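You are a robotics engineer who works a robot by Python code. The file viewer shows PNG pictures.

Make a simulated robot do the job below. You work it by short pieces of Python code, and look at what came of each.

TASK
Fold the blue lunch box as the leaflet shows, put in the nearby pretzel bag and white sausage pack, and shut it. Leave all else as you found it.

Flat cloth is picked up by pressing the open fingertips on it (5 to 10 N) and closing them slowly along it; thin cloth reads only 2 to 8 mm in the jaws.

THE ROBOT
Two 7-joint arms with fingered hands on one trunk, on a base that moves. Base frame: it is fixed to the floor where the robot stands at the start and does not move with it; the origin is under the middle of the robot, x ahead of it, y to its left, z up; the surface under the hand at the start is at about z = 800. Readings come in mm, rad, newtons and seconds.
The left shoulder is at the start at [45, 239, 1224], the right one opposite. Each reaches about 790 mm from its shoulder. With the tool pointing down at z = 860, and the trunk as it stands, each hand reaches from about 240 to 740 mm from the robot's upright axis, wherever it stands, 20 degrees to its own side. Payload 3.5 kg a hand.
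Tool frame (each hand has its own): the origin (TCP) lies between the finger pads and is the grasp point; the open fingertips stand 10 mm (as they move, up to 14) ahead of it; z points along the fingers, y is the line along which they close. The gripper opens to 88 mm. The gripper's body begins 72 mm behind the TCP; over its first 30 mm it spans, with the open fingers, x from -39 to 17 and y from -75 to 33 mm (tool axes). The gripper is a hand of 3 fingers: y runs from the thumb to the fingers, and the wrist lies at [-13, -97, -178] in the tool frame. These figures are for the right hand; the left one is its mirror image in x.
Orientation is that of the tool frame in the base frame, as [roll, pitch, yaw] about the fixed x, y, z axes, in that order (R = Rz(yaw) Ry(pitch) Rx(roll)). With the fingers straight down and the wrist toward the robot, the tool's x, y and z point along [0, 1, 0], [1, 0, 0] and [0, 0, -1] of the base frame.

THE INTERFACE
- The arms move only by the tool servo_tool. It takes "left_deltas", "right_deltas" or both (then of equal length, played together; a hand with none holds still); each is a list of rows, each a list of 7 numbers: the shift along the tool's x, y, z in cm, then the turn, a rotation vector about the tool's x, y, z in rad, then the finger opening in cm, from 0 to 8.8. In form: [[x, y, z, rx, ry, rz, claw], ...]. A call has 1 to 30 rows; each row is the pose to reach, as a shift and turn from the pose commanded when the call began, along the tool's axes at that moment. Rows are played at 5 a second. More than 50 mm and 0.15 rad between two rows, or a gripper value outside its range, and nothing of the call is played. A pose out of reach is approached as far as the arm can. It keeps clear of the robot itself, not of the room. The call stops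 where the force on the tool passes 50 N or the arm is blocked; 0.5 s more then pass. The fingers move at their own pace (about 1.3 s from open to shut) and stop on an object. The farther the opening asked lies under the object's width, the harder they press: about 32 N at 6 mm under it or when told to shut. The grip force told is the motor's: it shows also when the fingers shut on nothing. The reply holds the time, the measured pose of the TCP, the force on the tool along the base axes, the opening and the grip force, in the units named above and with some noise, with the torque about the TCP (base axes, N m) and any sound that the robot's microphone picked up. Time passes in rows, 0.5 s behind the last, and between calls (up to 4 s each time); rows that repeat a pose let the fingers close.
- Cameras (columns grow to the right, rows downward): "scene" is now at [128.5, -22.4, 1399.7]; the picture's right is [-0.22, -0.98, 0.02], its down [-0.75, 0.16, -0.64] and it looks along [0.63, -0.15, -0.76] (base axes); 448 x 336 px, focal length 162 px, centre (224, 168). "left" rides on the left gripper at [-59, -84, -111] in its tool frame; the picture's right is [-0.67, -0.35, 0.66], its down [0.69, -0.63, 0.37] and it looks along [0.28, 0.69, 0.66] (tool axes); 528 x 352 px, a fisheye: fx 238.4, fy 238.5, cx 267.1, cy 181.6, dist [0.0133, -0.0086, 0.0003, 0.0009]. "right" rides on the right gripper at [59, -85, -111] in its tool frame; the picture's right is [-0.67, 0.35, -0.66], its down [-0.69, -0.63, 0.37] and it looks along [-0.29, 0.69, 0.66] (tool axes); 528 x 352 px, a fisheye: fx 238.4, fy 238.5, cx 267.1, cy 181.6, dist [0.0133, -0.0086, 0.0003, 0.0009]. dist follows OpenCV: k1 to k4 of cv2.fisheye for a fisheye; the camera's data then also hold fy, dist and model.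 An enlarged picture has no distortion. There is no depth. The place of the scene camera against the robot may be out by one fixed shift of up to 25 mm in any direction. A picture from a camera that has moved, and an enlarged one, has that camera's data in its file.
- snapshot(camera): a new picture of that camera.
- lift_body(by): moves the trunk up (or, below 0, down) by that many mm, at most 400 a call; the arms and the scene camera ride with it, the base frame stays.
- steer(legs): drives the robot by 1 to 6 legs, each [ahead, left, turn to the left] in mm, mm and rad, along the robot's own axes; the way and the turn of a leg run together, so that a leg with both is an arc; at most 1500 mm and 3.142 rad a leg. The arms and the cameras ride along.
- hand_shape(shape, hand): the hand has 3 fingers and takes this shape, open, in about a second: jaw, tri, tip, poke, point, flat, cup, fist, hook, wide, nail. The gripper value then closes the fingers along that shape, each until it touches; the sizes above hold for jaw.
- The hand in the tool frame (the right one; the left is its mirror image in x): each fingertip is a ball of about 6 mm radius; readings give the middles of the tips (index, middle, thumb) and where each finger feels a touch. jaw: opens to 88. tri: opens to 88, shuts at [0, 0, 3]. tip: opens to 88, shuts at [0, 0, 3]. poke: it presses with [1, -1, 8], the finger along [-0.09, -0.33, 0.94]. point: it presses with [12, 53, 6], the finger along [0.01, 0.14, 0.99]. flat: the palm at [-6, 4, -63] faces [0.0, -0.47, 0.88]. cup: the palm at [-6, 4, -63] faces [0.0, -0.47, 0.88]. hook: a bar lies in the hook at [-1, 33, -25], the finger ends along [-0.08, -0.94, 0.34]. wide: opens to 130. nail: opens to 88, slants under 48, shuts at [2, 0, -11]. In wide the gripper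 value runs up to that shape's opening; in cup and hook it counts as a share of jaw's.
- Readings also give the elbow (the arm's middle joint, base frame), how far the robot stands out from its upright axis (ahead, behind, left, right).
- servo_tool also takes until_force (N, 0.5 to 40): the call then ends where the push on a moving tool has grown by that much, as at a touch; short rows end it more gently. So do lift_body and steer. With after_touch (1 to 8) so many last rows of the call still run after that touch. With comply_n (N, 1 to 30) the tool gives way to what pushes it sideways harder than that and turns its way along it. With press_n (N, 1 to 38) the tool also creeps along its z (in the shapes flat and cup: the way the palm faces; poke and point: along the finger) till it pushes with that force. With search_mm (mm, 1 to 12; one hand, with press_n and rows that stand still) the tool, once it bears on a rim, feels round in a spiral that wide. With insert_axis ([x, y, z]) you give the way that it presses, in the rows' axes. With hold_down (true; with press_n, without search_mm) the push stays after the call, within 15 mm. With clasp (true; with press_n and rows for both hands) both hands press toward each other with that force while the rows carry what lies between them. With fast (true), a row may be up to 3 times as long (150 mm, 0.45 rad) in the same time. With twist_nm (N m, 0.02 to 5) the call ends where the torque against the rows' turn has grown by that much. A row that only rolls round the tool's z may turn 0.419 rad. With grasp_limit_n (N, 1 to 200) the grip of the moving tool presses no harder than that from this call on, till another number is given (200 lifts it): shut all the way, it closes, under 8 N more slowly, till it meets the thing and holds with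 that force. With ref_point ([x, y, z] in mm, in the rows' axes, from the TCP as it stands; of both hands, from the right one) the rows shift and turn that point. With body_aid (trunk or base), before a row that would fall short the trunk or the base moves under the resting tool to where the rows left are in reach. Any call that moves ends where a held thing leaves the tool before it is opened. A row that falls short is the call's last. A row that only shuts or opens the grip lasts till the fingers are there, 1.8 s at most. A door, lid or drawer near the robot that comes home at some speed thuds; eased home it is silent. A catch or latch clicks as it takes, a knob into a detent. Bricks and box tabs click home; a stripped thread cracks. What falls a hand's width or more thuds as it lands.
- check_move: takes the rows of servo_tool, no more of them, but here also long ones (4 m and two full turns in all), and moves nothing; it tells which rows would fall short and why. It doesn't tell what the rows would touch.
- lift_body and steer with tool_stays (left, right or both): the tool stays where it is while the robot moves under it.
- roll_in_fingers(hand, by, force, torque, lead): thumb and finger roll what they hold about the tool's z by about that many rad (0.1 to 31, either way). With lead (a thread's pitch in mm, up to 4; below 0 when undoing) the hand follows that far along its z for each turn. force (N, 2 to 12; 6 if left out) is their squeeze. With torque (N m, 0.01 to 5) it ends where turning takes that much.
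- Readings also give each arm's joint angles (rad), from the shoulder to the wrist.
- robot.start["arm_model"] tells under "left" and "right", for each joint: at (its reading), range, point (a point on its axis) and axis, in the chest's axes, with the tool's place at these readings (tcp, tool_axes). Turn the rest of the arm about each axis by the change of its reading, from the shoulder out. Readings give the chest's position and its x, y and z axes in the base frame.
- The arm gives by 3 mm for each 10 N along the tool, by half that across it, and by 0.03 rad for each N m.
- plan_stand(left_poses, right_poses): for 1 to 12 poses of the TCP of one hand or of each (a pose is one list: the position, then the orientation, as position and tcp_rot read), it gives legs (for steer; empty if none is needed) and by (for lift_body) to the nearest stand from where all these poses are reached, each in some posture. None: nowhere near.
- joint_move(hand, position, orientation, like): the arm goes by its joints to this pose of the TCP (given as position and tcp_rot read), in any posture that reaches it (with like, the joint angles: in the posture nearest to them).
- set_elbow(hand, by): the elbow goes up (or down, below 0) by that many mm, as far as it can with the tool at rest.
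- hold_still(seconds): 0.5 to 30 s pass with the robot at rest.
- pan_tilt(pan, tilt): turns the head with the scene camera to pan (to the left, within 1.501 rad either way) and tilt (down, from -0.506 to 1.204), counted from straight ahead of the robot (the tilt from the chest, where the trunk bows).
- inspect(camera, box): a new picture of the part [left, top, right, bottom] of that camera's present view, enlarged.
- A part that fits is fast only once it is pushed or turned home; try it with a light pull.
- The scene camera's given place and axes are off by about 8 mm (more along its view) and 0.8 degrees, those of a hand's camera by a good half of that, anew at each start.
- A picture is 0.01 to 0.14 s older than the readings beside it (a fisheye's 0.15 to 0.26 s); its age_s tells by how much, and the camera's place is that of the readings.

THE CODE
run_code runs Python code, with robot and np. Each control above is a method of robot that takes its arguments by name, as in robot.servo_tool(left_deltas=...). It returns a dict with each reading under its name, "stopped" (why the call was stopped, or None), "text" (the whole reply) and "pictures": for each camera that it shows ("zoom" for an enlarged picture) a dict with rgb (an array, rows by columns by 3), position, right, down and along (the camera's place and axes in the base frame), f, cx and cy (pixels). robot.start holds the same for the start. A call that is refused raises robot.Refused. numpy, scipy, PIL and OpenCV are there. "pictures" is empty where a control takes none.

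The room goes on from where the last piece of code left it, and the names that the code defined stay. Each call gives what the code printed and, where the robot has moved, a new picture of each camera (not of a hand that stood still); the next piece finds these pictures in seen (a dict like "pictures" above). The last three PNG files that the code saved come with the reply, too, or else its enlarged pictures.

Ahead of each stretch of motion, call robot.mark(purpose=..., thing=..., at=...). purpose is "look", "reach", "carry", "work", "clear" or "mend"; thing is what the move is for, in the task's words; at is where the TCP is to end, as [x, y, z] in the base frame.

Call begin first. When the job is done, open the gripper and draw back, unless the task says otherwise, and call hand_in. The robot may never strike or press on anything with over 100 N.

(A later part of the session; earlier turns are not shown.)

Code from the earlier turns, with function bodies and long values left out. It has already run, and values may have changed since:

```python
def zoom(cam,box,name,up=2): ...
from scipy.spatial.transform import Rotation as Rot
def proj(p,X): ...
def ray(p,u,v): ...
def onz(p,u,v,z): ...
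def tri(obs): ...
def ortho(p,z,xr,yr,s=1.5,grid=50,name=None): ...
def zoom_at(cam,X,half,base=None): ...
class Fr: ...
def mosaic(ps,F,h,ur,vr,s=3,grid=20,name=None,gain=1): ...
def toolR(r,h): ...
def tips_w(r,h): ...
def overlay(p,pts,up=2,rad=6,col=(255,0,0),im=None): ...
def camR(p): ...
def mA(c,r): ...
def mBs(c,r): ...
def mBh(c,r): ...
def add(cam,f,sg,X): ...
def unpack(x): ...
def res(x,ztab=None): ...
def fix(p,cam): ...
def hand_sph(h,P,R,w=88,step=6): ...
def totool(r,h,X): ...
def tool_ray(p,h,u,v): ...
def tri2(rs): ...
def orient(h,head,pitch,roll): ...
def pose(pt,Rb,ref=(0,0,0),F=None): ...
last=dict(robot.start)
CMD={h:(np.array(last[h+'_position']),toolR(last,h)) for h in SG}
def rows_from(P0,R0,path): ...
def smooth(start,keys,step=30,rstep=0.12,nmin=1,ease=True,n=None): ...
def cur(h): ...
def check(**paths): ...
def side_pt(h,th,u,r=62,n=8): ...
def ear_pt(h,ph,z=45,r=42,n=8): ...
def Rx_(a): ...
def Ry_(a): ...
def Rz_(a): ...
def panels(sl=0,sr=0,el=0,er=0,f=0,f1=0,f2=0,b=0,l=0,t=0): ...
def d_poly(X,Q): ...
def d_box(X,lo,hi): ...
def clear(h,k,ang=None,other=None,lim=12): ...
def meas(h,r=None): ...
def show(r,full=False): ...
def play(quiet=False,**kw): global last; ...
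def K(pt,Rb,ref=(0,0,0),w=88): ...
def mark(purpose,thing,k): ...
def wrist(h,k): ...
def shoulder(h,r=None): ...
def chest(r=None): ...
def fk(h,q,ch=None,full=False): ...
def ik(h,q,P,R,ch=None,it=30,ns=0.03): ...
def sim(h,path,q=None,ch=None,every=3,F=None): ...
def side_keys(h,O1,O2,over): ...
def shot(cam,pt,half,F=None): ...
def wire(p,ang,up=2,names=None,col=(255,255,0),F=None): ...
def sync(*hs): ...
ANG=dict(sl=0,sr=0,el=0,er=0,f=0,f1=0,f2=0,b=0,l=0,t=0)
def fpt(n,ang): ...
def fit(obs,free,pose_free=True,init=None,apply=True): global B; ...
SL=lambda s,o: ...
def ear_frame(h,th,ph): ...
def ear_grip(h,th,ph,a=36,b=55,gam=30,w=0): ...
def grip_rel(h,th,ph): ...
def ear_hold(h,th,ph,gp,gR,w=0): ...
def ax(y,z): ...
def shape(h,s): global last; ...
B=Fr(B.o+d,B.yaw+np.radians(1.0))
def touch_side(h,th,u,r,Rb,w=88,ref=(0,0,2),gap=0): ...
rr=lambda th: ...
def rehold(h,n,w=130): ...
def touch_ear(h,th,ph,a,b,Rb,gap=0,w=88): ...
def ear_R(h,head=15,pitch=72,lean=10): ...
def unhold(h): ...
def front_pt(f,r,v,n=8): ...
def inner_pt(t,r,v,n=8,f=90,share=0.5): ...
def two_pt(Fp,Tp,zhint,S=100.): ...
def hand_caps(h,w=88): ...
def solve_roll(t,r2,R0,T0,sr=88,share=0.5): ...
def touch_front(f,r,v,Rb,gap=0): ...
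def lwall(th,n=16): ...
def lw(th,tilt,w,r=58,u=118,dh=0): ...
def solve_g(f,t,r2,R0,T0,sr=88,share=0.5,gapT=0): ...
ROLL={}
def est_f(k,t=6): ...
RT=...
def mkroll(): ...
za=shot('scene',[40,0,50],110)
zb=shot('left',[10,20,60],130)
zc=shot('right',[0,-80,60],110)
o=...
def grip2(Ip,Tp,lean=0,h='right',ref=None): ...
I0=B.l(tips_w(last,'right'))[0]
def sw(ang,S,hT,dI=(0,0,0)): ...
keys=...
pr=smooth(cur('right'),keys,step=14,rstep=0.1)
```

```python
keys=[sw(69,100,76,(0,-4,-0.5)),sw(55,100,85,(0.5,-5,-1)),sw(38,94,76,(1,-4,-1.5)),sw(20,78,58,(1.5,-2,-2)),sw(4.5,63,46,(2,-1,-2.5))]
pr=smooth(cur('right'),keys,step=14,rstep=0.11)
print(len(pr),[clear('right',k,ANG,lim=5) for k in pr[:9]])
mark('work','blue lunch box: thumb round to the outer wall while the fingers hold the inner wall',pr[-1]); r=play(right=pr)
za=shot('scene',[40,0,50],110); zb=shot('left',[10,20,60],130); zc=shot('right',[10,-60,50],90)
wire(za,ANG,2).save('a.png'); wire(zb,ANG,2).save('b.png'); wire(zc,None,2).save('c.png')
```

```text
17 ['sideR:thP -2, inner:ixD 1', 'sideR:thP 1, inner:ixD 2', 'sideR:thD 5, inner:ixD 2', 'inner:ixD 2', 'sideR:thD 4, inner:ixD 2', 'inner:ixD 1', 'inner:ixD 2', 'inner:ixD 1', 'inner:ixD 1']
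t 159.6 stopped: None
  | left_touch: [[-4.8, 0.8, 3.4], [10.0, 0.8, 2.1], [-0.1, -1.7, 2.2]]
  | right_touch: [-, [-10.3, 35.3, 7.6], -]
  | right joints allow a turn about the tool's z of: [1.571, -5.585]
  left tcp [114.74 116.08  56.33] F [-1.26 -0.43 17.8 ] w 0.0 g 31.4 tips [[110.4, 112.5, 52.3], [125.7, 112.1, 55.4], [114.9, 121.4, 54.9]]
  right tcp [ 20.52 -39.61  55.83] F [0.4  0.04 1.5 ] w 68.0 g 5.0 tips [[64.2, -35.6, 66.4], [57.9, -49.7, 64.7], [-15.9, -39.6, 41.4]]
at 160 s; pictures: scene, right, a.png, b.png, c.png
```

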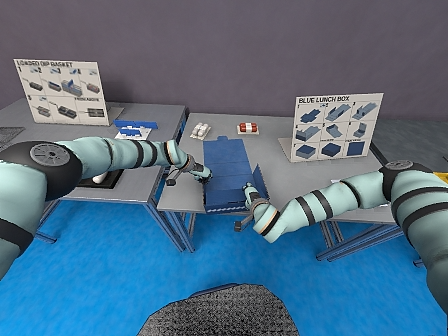

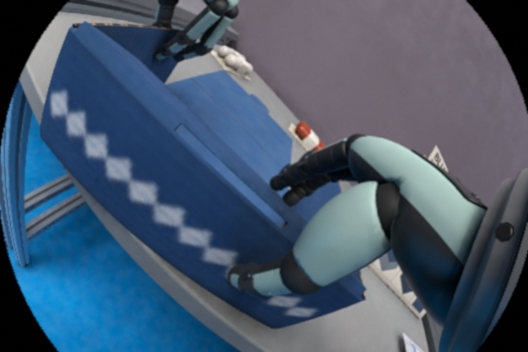

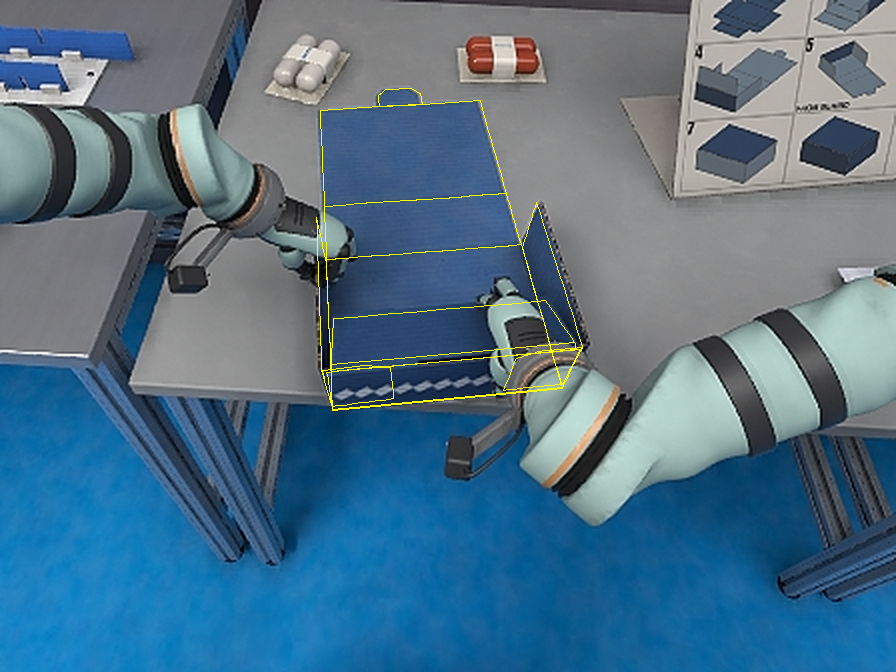

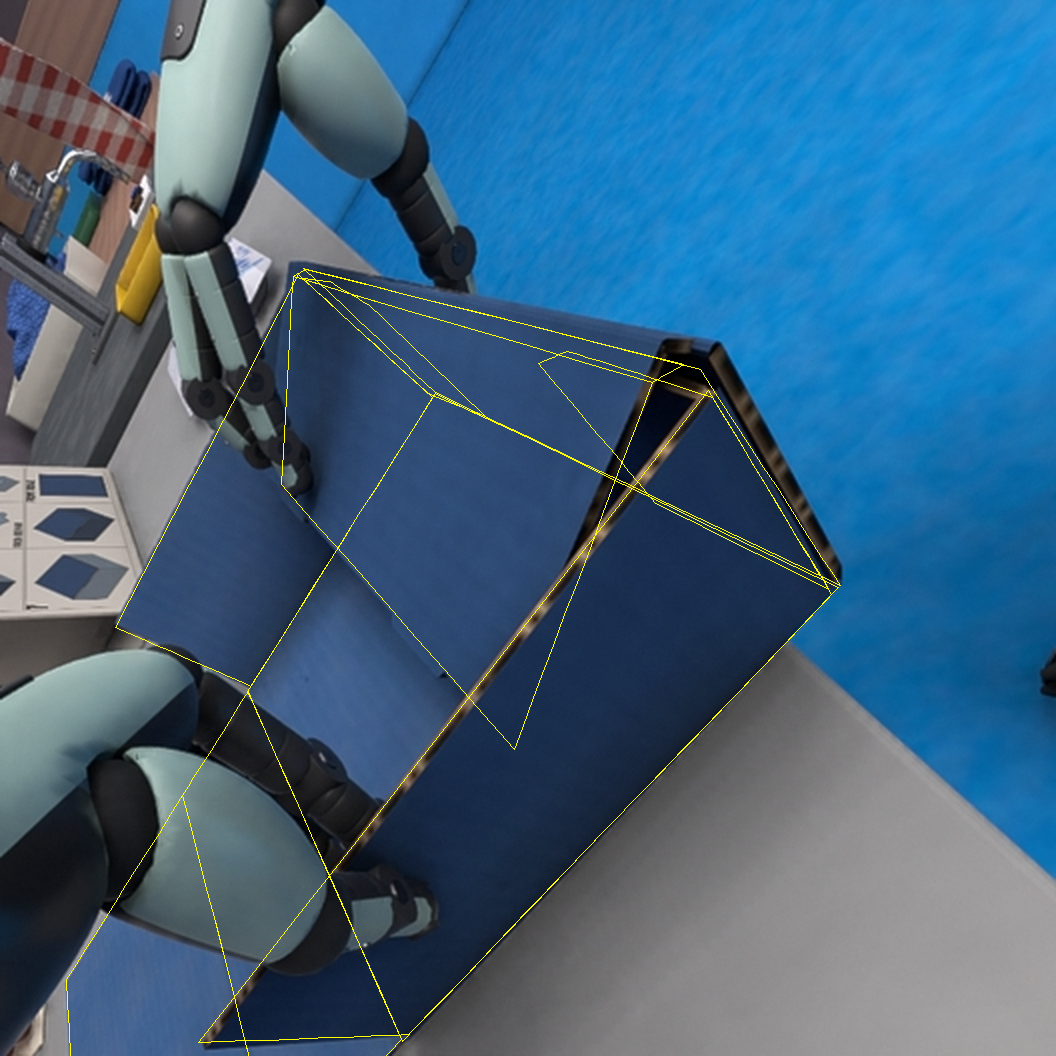

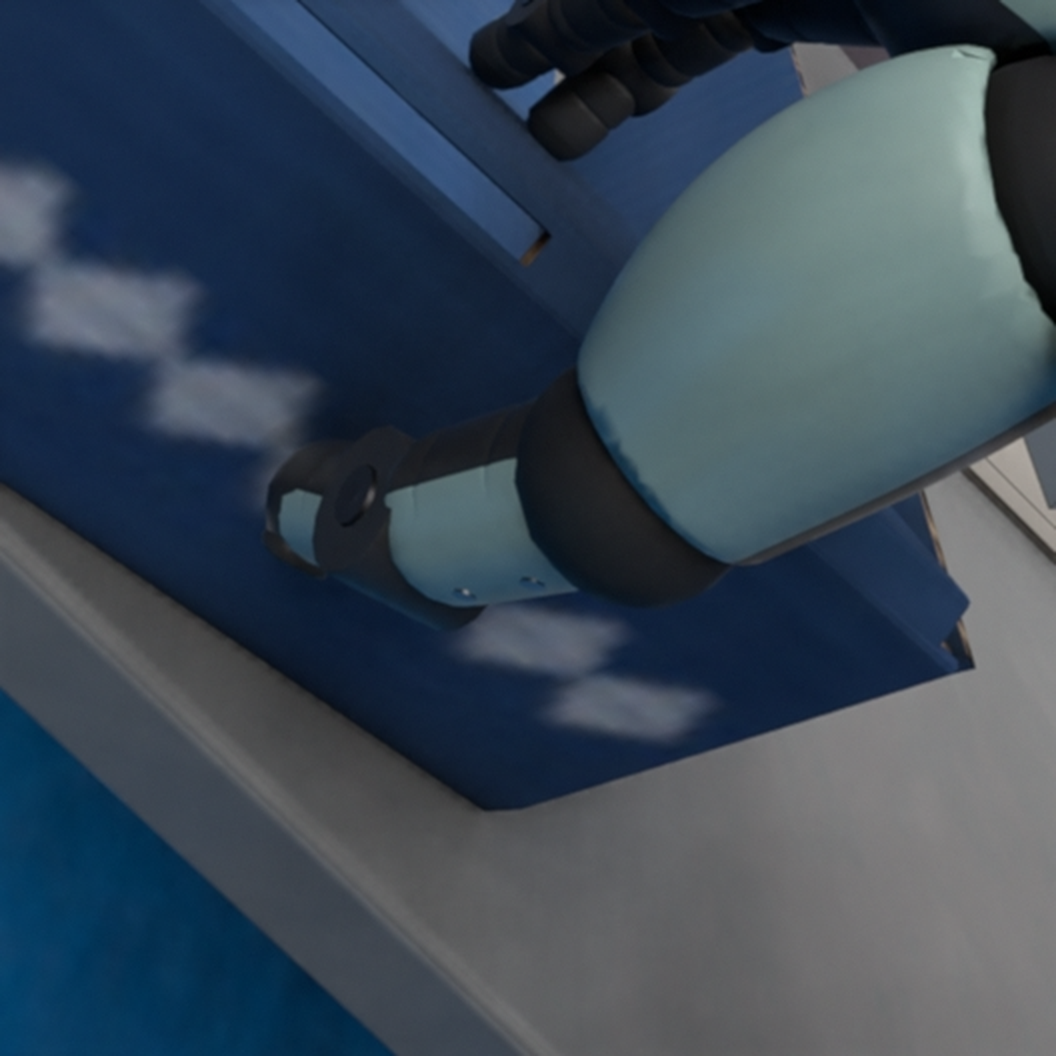

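```python
r=robot.snapshot(camera='right'); print(r['text'][:1500])
za=shot('scene',[30,-100,60],45); zb=shot('left',[10,60,60],70); zc=shot('right',[10,-110,75],40)
wire(za,ANG,2).save('a.png'); wire(zb,None,2).save('b.png'); wire(zc,ANG,2).save('c.png')
```

```text
taken
at 160 s; pictures: a.png, b.png, c.png
```

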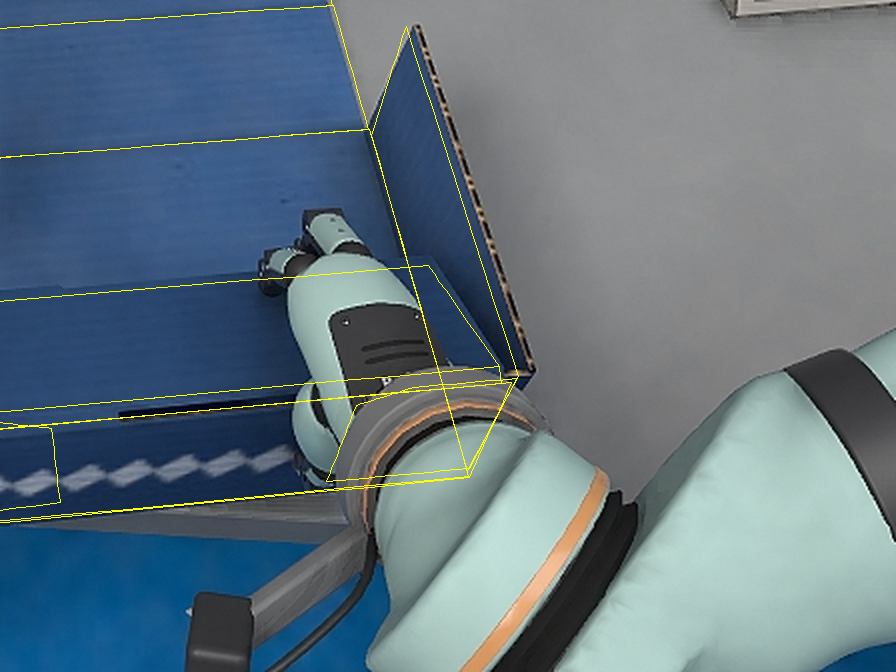

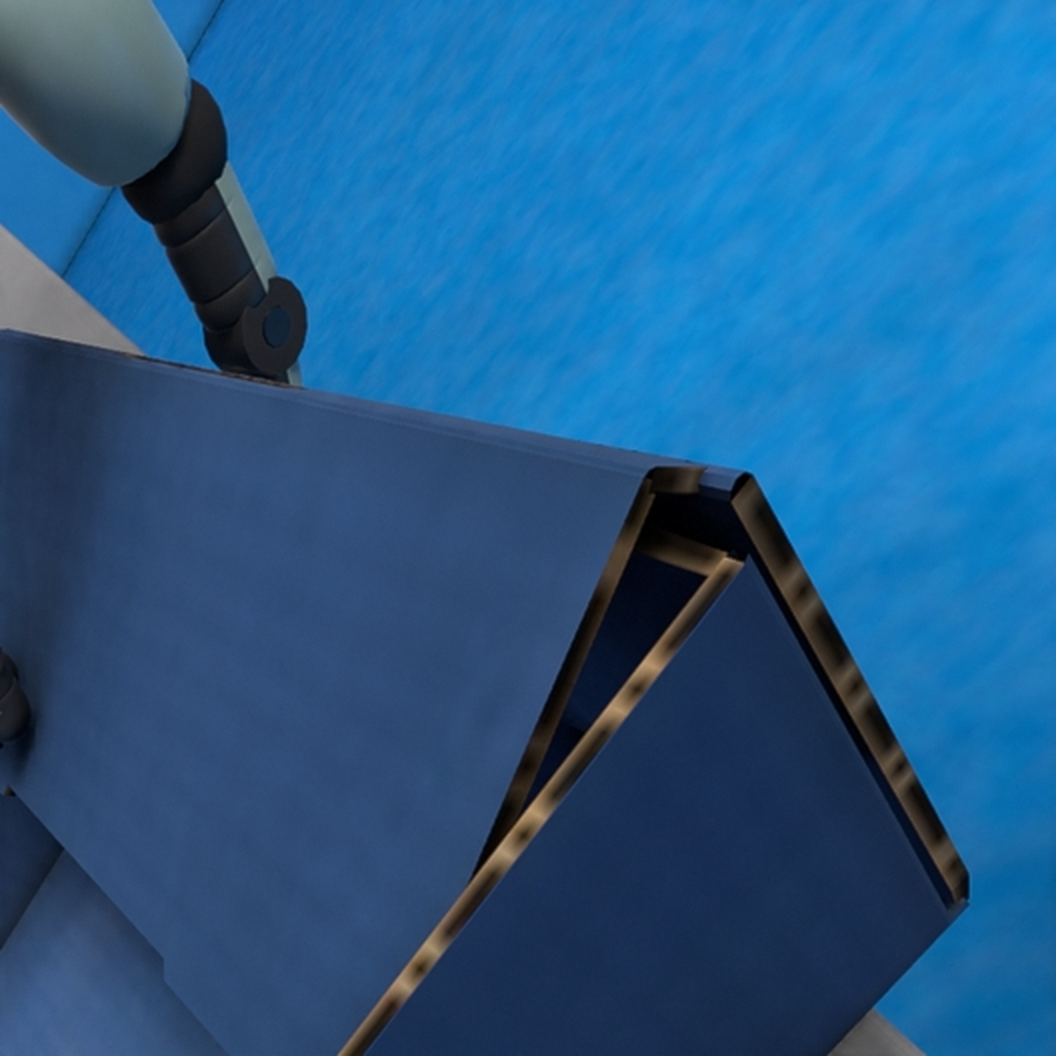

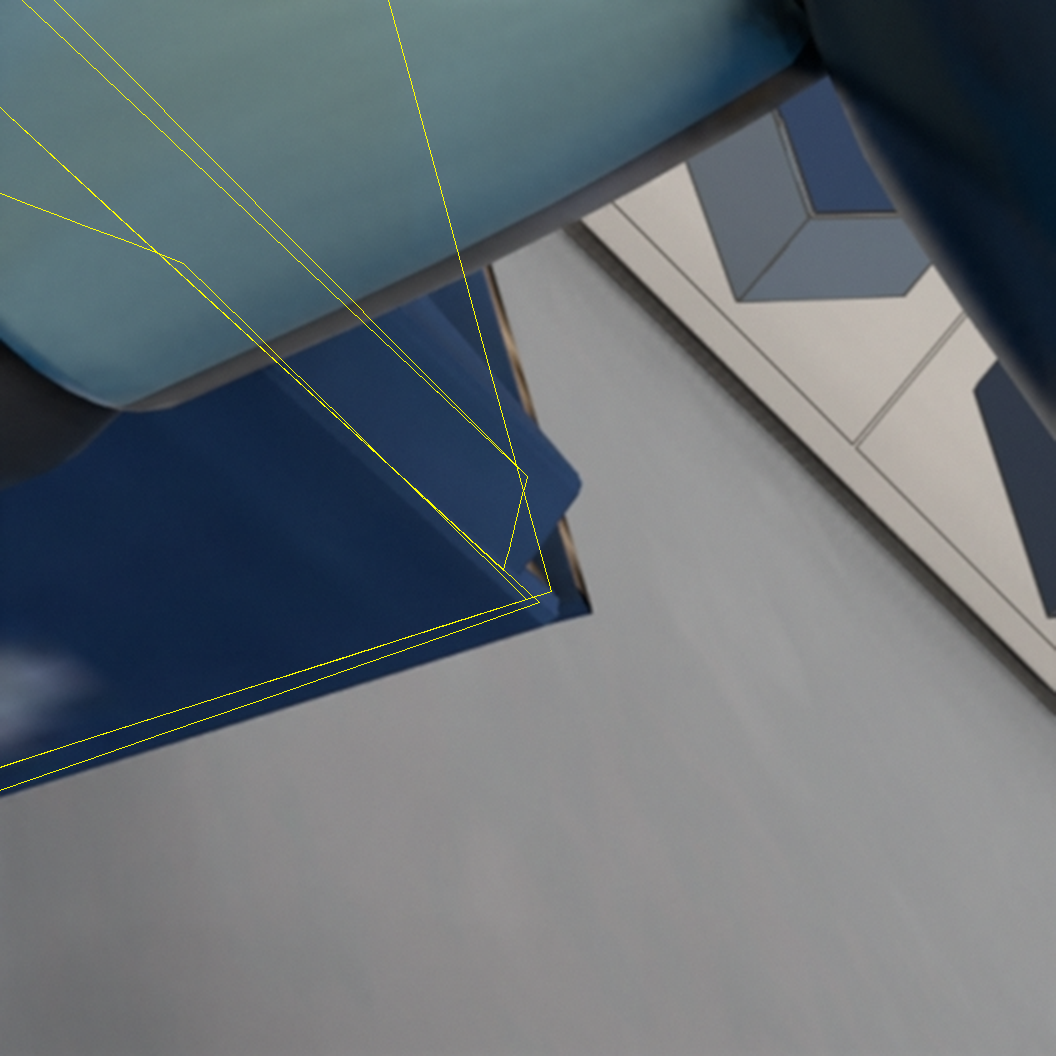

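```python
def fw(w,pitch,T=(-7.0,-39.6,42),wc=None):
    p=np.radians(pitch); Rb=ax([np.cos(p),0,np.sin(p)],[np.sin(p),0,-np.cos(p)])
    return K(T,Rb,(0,-w/2-6,1),w if wc is None else wc)
pr=smooth(cur('right'),[fw(49,16),fw(40,11),fw(30,5)],n=11)
mark('work','blue lunch box: press the inner wall down against the ears',fw(9,0)); r=play(right=pr)
print(r['right_fingertips'])
za=shot('scene',[30,-60,60],60); zb=shot('left',[10,20,50],110); zc=shot('right',[10,-110,75],40)
wire(za,ANG,2,names=['base','sideR','sideL','front']).save('a.png'); wire(zb,None,2).save('b.png'); wire(zc,ANG,2,names=['base','sideR','sideL','front']).save('c.png')
```

```text
t 162.9 stopped: stopped in row 11 (right hand): the held thing left the tool; the commanded pose is now the measured one
  | left_touch: [[-5.4, 1.4, 2.1], [11.4, -0.9, 2.5], [-0.8, -1.8, 1.9]]
  | right_touch: [[4.9, 32.9, 8.5], [-11.4, 35.0, 9.4], [0.1, -21.9, 3.6]]
  | right joints allow a turn about the tool's z of: [1.396, -5.934]
  | stopped in row 11 (right hand): the held thing left the tool; the commanded pose is now the measured one
  left tcp [114.71 116.38  56.23] F [-1.21  1.08 17.6 ] w 0.0 g 32.2 tips [[110.4, 112.8, 52.2], [125.6, 112.4, 55.3], [114.8, 121.7, 54.8]]
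  right tcp [ 17.6  -39.6   51.73] F [ 0.53 -0.25  5.7 ] w 53.7 g 5.5 tips [[53.9, -35.2, 52.1], [54.2, -50.3, 53.8], [-9.0, -39.4, 45.4]]
[[4.6, 36.0, 4.6], [-10.5, 36.6, 3.0], [0.1, -27.2, 2.6]]
at 163 s; pictures: scene, right, a.png, b.png, c.png
```

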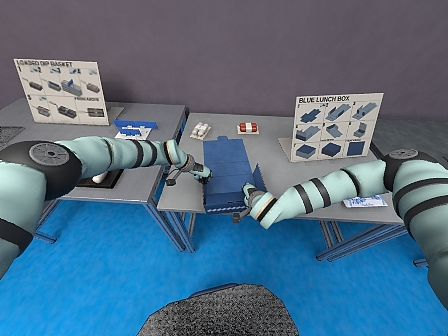

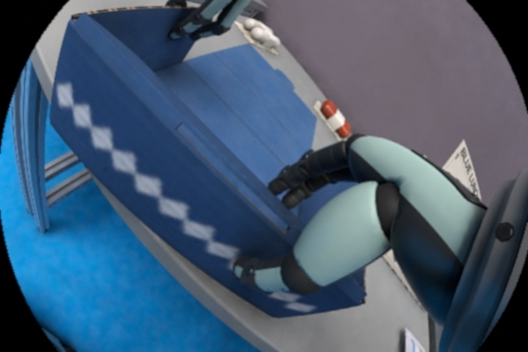

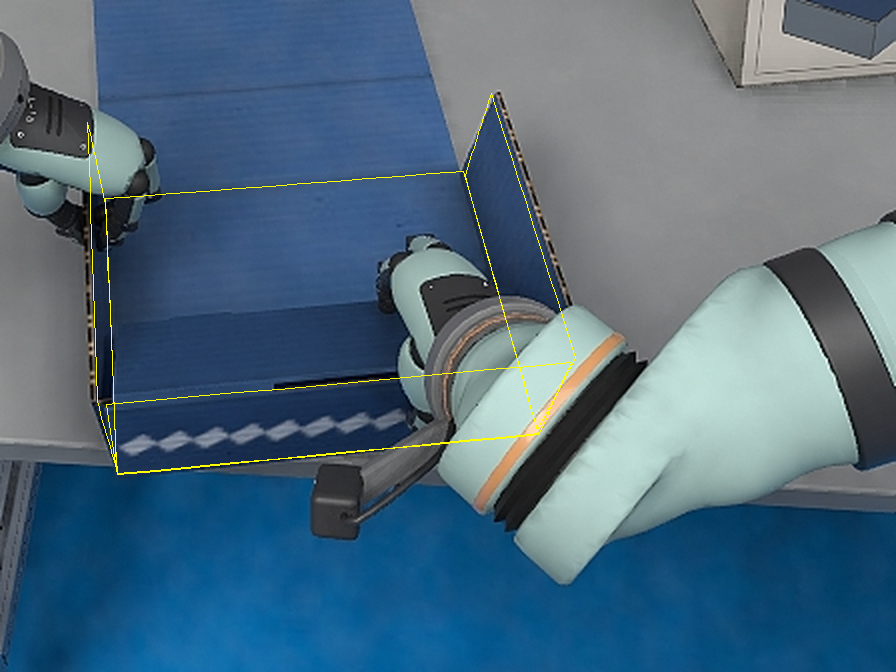

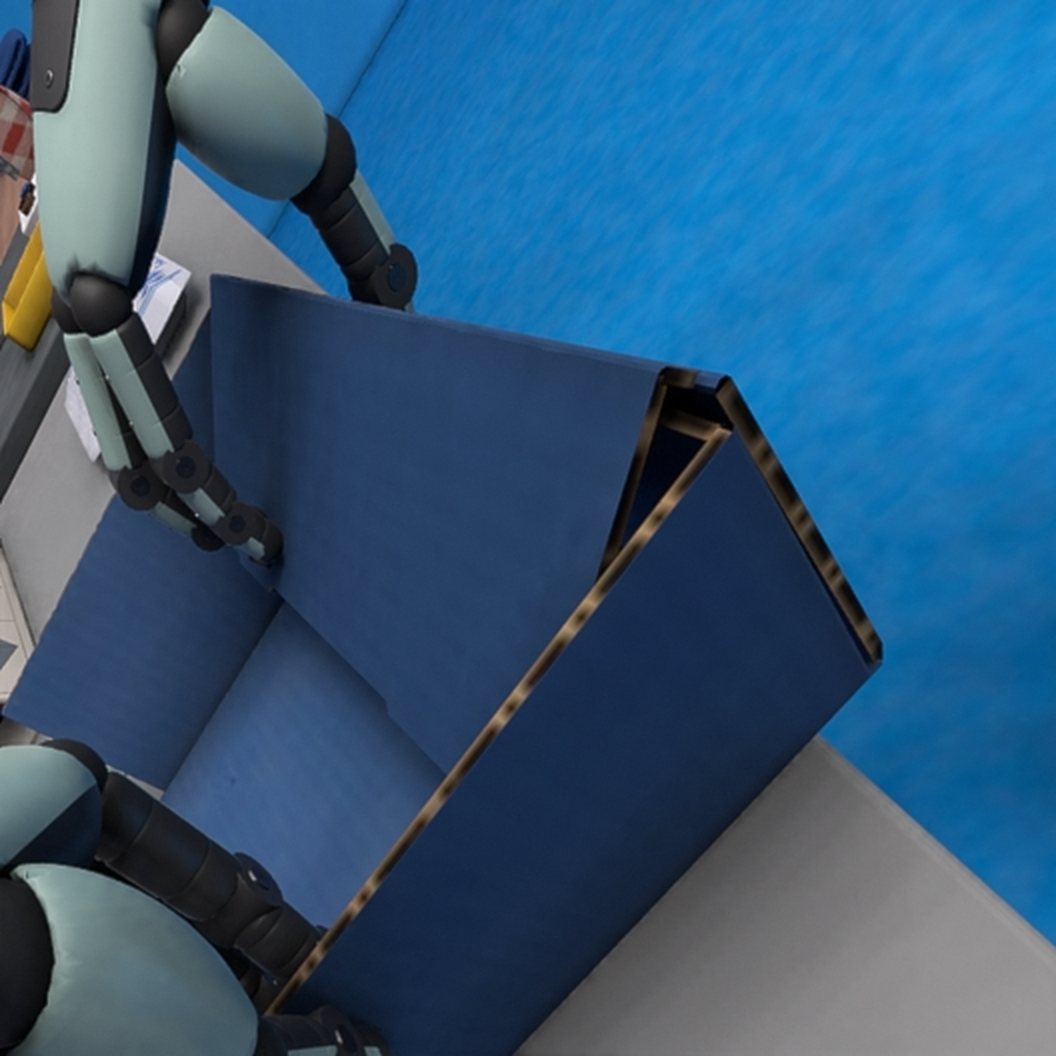

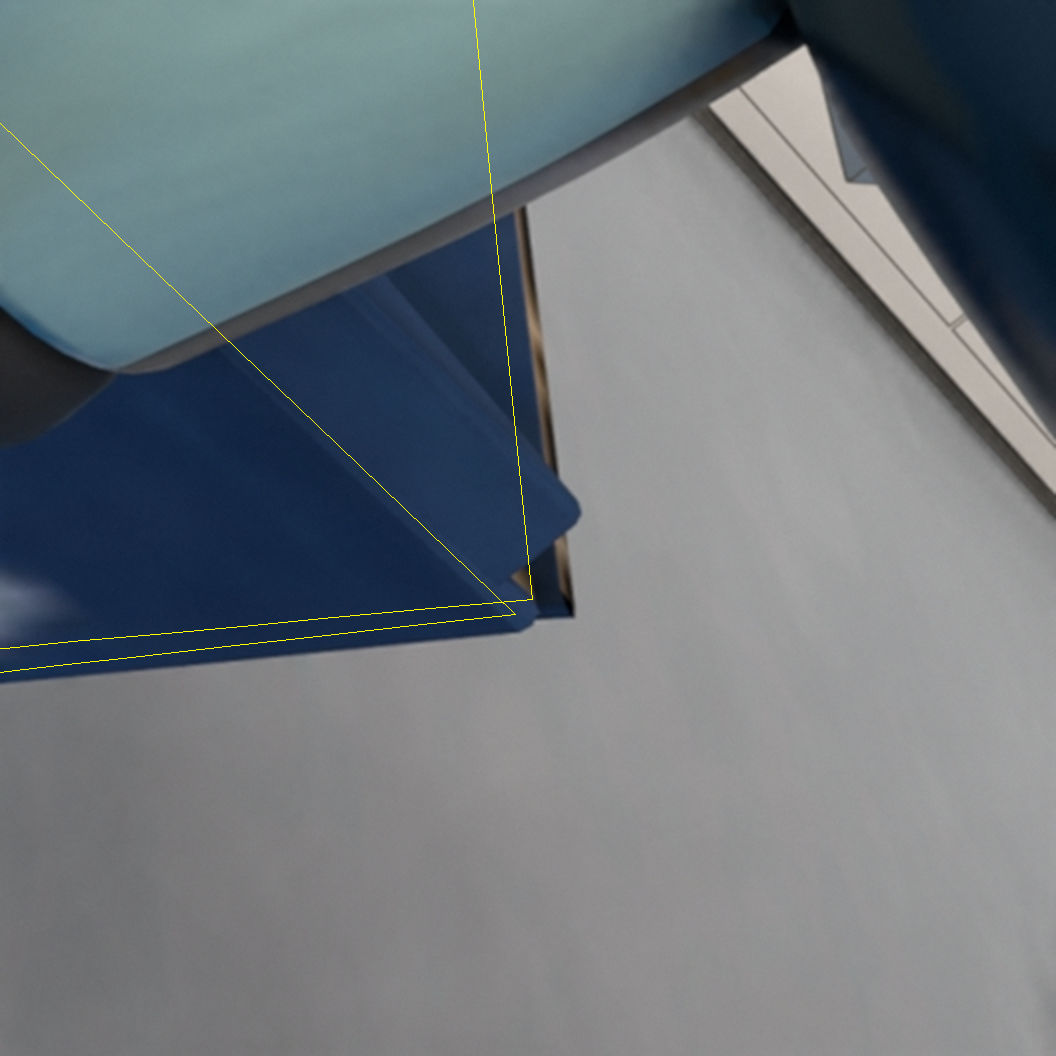

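```python
def fk_(u,h,pitch,w=0,v=-39.6):
    p=np.radians(pitch); return K([u,v,h],ax([np.cos(p),0,np.sin(p)],[np.sin(p),0,-np.cos(p)]),w=w)
print(np.degrees(np.arcsin((B.R.T@CMD['right'][1])[2,1])))
pr=smooth((*CMD['right'],0),[fk_(15,45,5),fk_(11,41,2)],n=8)
r=play(right=pr)
print(r['right_fingertips'])
zb=shot('left',[10,20,50],110); wire(zb,None,2).save('b.png')
```

```text
7.883335538222281
t 164.9 stopped: stopped in row 8 (right hand): the held thing left the tool; the commanded pose is now the measured one
  | left_touch: [[-5.1, 0.4, 2.3], [11.5, -0.2, 4.0], [-0.4, -2.1, 2.1]]
  | right_touch: [[4.7, 32.8, 7.0], [-11.1, 35.0, 8.4], [0.4, -21.5, 2.5]]
  | right joints allow a turn about the tool's z of: [1.396, -5.934]
  | stopped in row 8 (right hand): the held thing left the tool; the commanded pose is now the measured one
  left tcp [114.8  116.49  56.23] F [-2.44  1.26 18.3 ] w 0.0 g 31.7 tips [[110.5, 112.9, 52.2], [125.1, 111.8, 57.4], [114.9, 121.8, 54.8]]
  right tcp [ 16.7  -39.59  50.53] F [1.97 0.4  4.7 ] w 53.6 g 5.4 tips [[54.3, -35.0, 49.8], [53.5, -50.0, 50.9], [-10.2, -39.6, 45.5]]
[[4.5, 37.4, 4.1], [-10.5, 36.6, 3.0], [0.1, -27.2, 2.6]]
at 165 s; pictures: scene, b.png
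```

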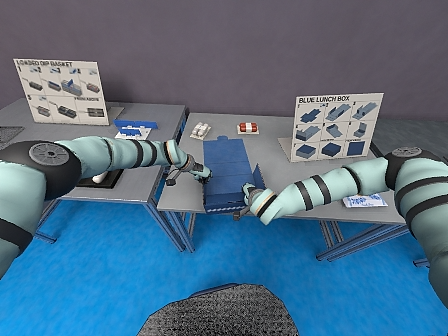

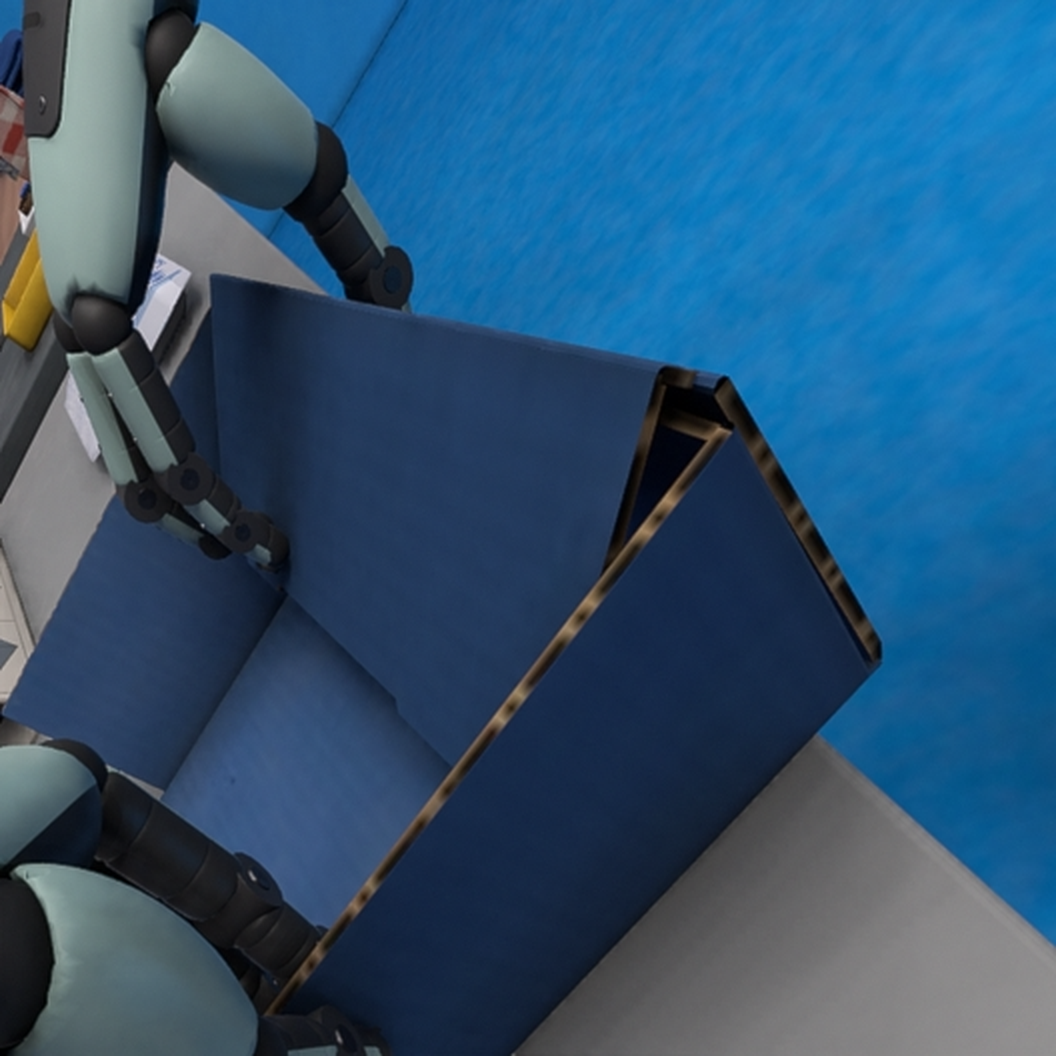

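```python
print(last['text'])
print([B.l(k[0]).round(1).tolist() for k in pr])
print(last.keys())
```

```text
time_s: 164.9
left_position: [533.0, -29.6, 858.9]
left_tcp_rot: [-3.121, -0.135, -0.128]
left_ft_force: [-2.3, 1.5, 18.3]
left_still pressing with: 18
left_wrist_torque: [-0.11, 0.03, 0.01]
left_width: 0.0
left_grasp_force: 31.7
left_shape: wide
left_fingertips: [[-4.7, 3.8, 3.4], [10.5, 4.4, 0.2], [-0.2, -5.3, 1.5]]
left_touch: [[-5.1, 0.4, 2.3], [11.5, -0.2, 4.0], [-0.4, -2.1, 2.1]]
left_joint angles: [1.604, 0.295, -2.112, 0.948, -0.342, 0.649, 1.353]
left_elbow: [352.8, 210.7, 1205.1]
right_position: [419.8, -175.1, 853.2]
right_tcp_rot: [3.052, 0.004, 1.474]
right_ft_force: [2.0, 0.2, 4.7]
right_wrist_torque: [-0.07, -0.12, 0.03]
right_width: 53.6
right_grasp_force: 5.4
right_shape: wide
right_fingertips: [[4.5, 37.4, 4.1], [-10.5, 36.6, 3.0], [0.1, -27.2, 2.6]]
right_touch: [[4.7, 32.8, 7.0], [-11.1, 35.0, 8.4], [0.4, -21.5, 2.5]]
right_joint angles: [1.105, 0.976, -1.649, 2.124, 0.696, -1.539, 2.337]
right_elbow: [267.1, -431.2, 1151.3]
right joints allow a turn about the tool's z of: [1.396, -5.934]
trunk travel left (down, up): [-298.0, 157.0]
robot x, y, heading: [-0.7, 4.5, 0.003]
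stands out: [584.0, 230.0, 301.0, 502.0]
chest position: [-9.3, 0.0, 1222.6]
chest axes: [[0.9977, 0.0001, -0.0672], [-0.0001, 1.0, 0.0004], [0.0672, -0.0004, 0.9977]]
head pan, tilt: [-0.218, 0.801]
stopped in row 8 (right hand): the held thing left the tool; the commanded pose is now the measured one
[[17.3, -39.6, 50.4], [16.6, -39.6, 48.3], [15.7, -39.6, 46.3], [14.8, -39.6, 44.8], [13.8, -39.6, 43.4], [12.7, -39.6, 42.2], [11.6, -39.6, 41.4], [11.0, -39.6, 41.0]]
dict_keys(['stopped', 'text', 'time_s', 'left_position', 'left_tcp_rot', 'left_ft_force', 'left_still pressing with', 'left_wrist_torque', 'left_width', 'left_grasp_force', 'left_shape', 'left_fingertips', 'left_touch', 'left_joint angles', 'left_elbow', 'right_position', 'right_tcp_rot', 'right_ft_force', 'right_wrist_torque', 'right_width', 'right_grasp_force', 'right_shape', 'right_fingertips', 'right_touch', 'right_joint angles', 'right_elbow', "right joints allow a turn about the tool's z of", 'trunk travel left (down, up)', 'robot x, y, heading', 'stands out', 'chest position', 'chest axes', 'head pan, tilt', 'stopped in row 8 (right hand)', 'pictures'])
at 165 s; pictures: none, as the robot has not moved
```

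```python
sync('right'); k=(*CMD['right'],0)
r=play(right=[k]*3,grasp_limit_n=200)
print(r['right_fingertips'])
```

```text
t 165.6 stopped: None
  | left_touch: [[-4.4, 1.1, 3.4], [10.5, 0.3, 3.7], [0.1, -2.0, 2.3]]
  | right_touch: [[5.2, 32.8, 7.7], [-10.9, 34.7, 9.2], [-0.3, -21.1, 3.1]]
  | right joints allow a turn about the tool's z of: [1.396, -5.934]
  left tcp [114.8  116.49  56.23] F [-2.99  0.71 17.3 ] w 0.0 g 32.0 tips [[110.5, 112.9, 52.2], [125.1, 111.8, 57.4], [114.9, 121.8, 54.8]]
  right tcp [ 16.7  -39.59  50.53] F [2.86 0.59 4.1 ] w 52.4 g 4.9 tips [[52.8, -34.1, 49.1], [53.5, -50.0, 50.7], [-8.3, -40.3, 45.5]]
[[5.4, 35.9, 4.5], [-10.5, 36.6, 3.0], [-0.6, -25.3, 2.9]]
at 166 s; pictures: scene
```

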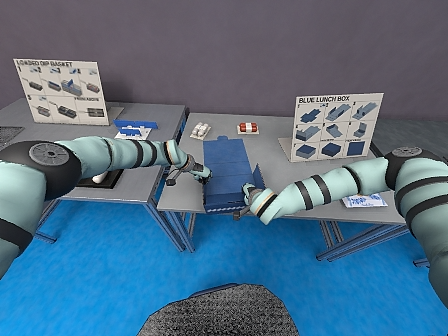

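```python
k=fw(57,20,T=(-8.0,-39.6,29))
pr=smooth((*CMD['right'],57),[k],n=4,ease=False)
r=play(right=pr); print(r['right_fingertips'])
r=play(right=[(k[0],k[1],0)]*4); print(r['right_fingertips'])
zb=shot('left',[10,20,50],110); wire(zb,None,2).save('b.png')
```

```text
t 166.9 stopped: None
  | left_touch: [[-5.4, 1.1, 3.5], [10.8, 0.2, 2.9], [-0.2, -2.8, 1.0]]
  | right_touch: [[4.9, 34.9, 6.8], [-9.9, 34.6, 6.0], [-0.2, -28.5, 4.0]]
  | right joints allow a turn about the tool's z of: [1.571, -5.585]
  left tcp [114.7  116.48  56.23] F [ 0.01  0.91 17.2 ] w 0.0 g 32.1 tips [[110.4, 112.9, 52.2], [125.0, 111.8, 57.4], [114.8, 121.8, 54.8]]
  right tcp [ 23.7  -39.29  41.33] F [-4.42 -1.05  5.5 ] w 59.2 g 7.9 tips [[62.4, -34.6, 50.3], [62.8, -48.8, 51.2], [-5.3, -39.6, 28.3]]
[[4.5, 39.5, 4.4], [-9.7, 40.1, 3.6], [-0.2, -31.7, 2.7]]
t 167.9 stopped: None
  | left_touch: [[-4.7, 1.0, 2.6], [9.5, 0.1, 2.1], [0.2, -1.8, 1.7]]
  | right_touch: [[3.5, 29.3, 4.5], [-10.8, 28.8, 6.3], [-1.7, -21.7, 2.5]]
  | right joints allow a turn about the tool's z of: [1.571, -5.585]
  left tcp [115.41 116.45  54.33] F [ 1.65  0.57 17.5 ] w 0.0 g 32.1 tips [[111.1, 112.8, 50.2], [124.9, 113.7, 55.0], [115.5, 121.8, 52.9]]
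  right tcp [ 23.41 -40.42  40.03] F [-4.15 -2.73  2.3 ] w 40.9 g 32.0 tips [[53.5, -36.7, 46.6], [54.4, -49.9, 46.9], [-0.0, -42.4, 29.8]]
[[3.6, 30.6, 3.7], [-9.6, 31.5, 3.6], [-1.9, -25.5, 2.0]]
at 168 s; pictures: scene, right, b.png
```

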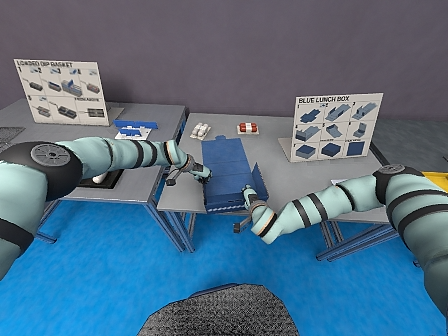

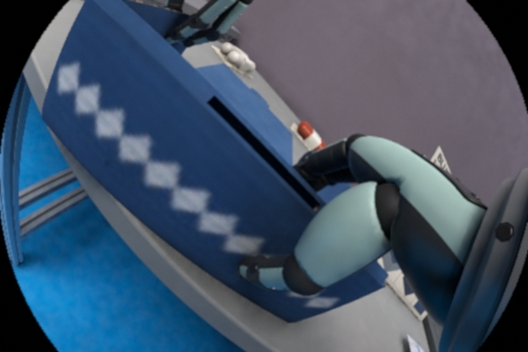

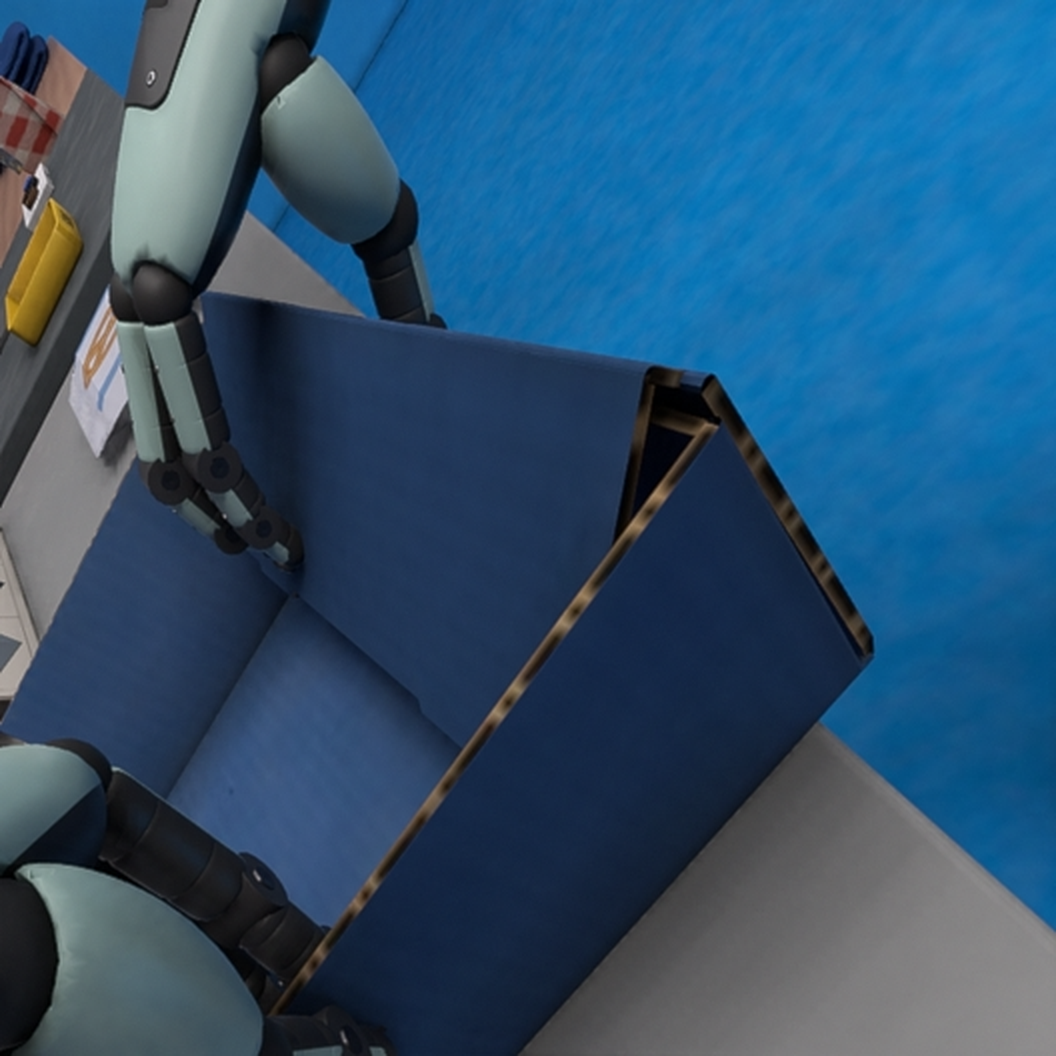

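```python
za=shot('scene',[60,0,50],100); zb=shot('left',[10,20,50],130); zc=shot('right',[10,-20,50],110)
wire(za,ANG,2,names=['base','sideR','sideL','front','lid']).save('a.png'); wire(zb,ANG,2,names=['base','sideR','sideL','front']).save('b.png'); wire(zc,ANG,2,names=['base','sideR','sideL','front']).save('c.png')
```

```text
at 168 s; pictures: a.png, b.png, c.png
```

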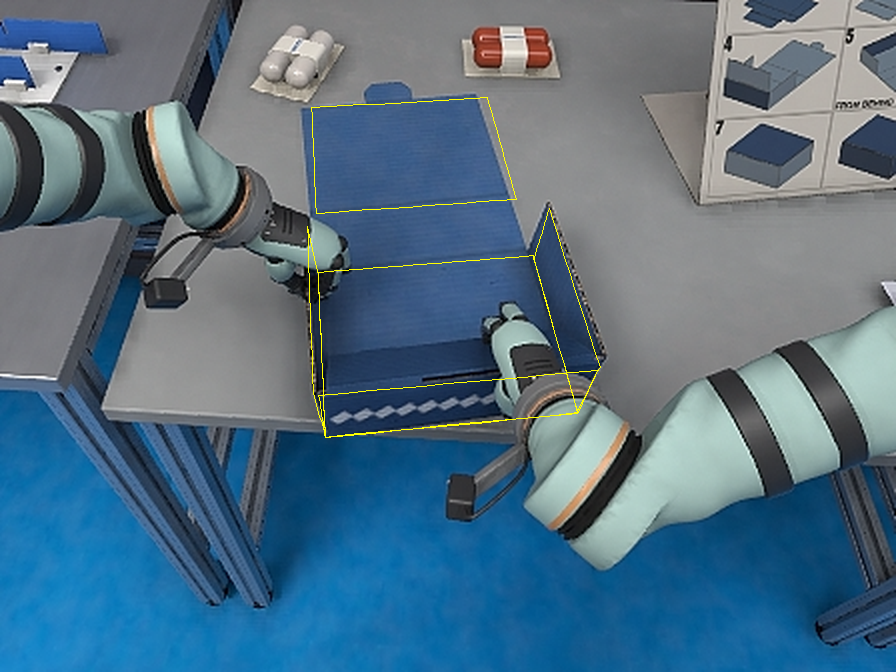

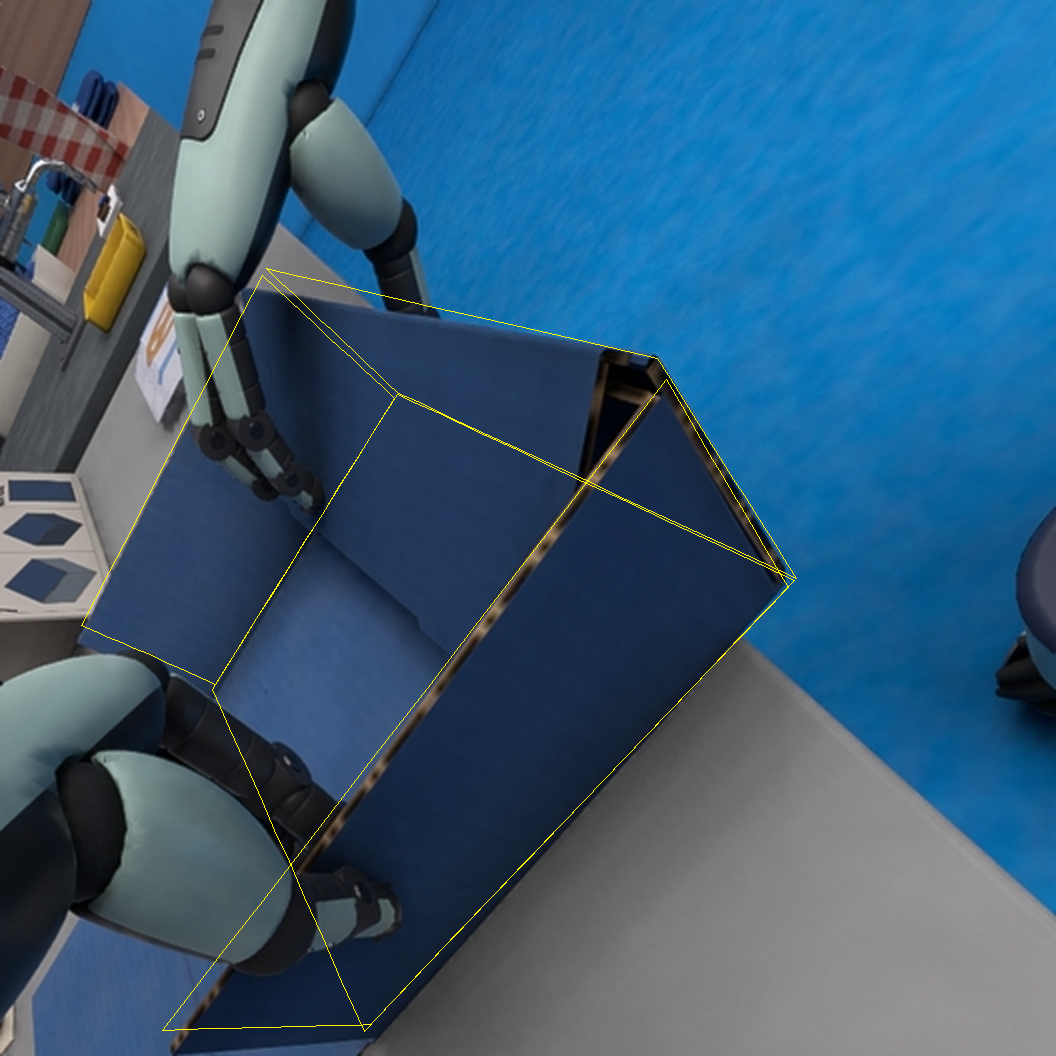

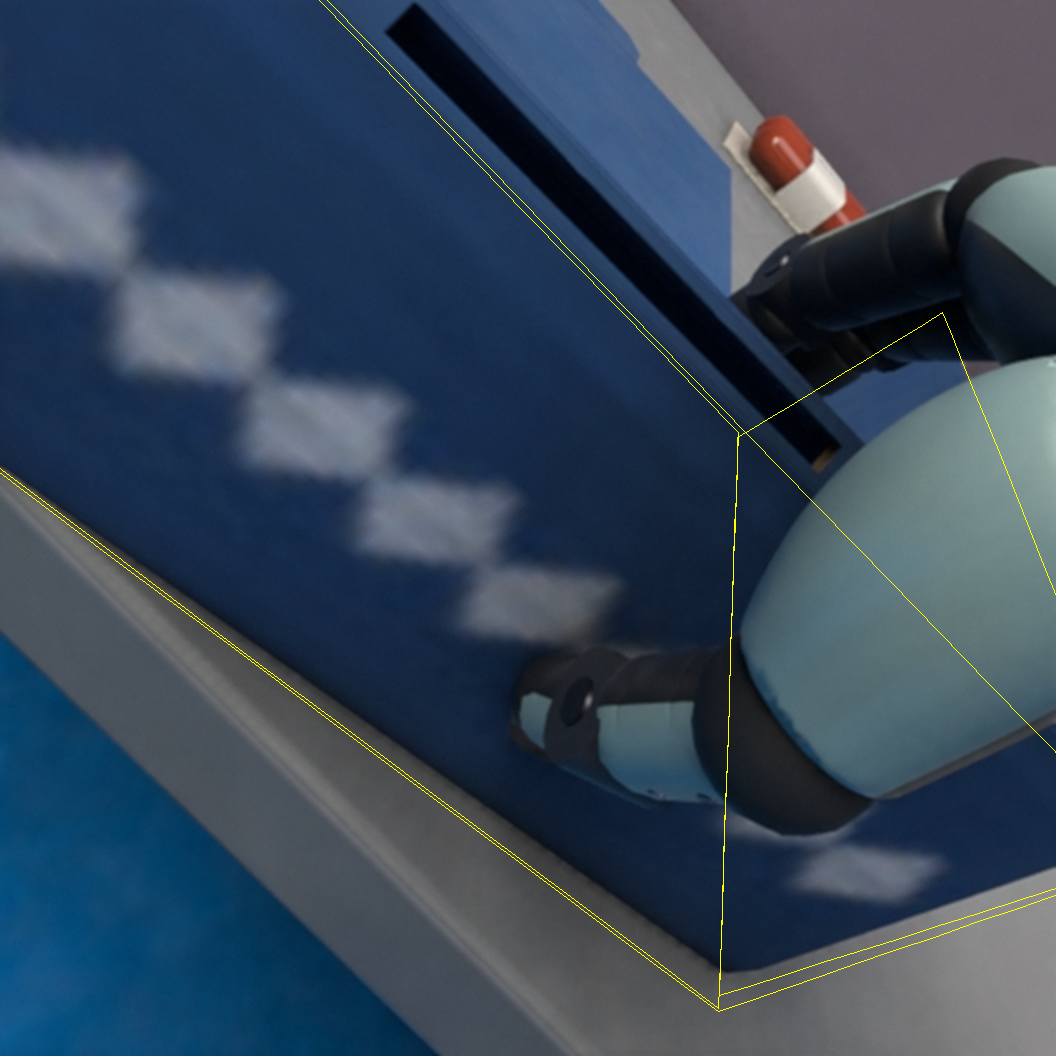

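```python
sync('right'); P,R=CMD['right']
k=(P+B.R@np.array([-3.5,0,-1.5]),B.R@Ry_(4)@B.R.T@R,0)
print((B.R.T@k[1]).round(2))
r=play(right=smooth((P,R,0),[k],n=6,ease=False)); print(r['right_fingertips'])
```

```text
[[-0.    0.97  0.26]
 [ 1.    0.    0.  ]
 [ 0.    0.26 -0.97]]
t 169.2 stopped: None
  | left_touch: [[-5.0, 0.8, 2.5], [9.6, 0.0, 1.4], [0.2, -2.5, 2.1]]
  | right_touch: [[4.1, 29.2, 4.9], [-11.7, 31.1, 6.8], [-1.8, -21.4, 2.0]]
  | right joints allow a turn about the tool's z of: [1.571, -5.76]
  left tcp [115.41 116.45  54.23] F [ 0.28  1.23 17.8 ] w 0.0 g 32.0 tips [[111.1, 112.8, 50.2], [124.9, 113.7, 54.9], [115.5, 121.8, 52.8]]
  right tcp [ 22.33 -40.63  40.83] F [ 1.9  -2.92  5.5 ] w 40.8 g 32.0 tips [[54.3, -36.1, 46.0], [54.5, -50.8, 47.5], [0.7, -43.7, 31.2]]
[[4.5, 32.1, 4.2], [-10.2, 32.7, 2.8], [-3.0, -23.5, 3.0]]
at 169 s; pictures: scene
```

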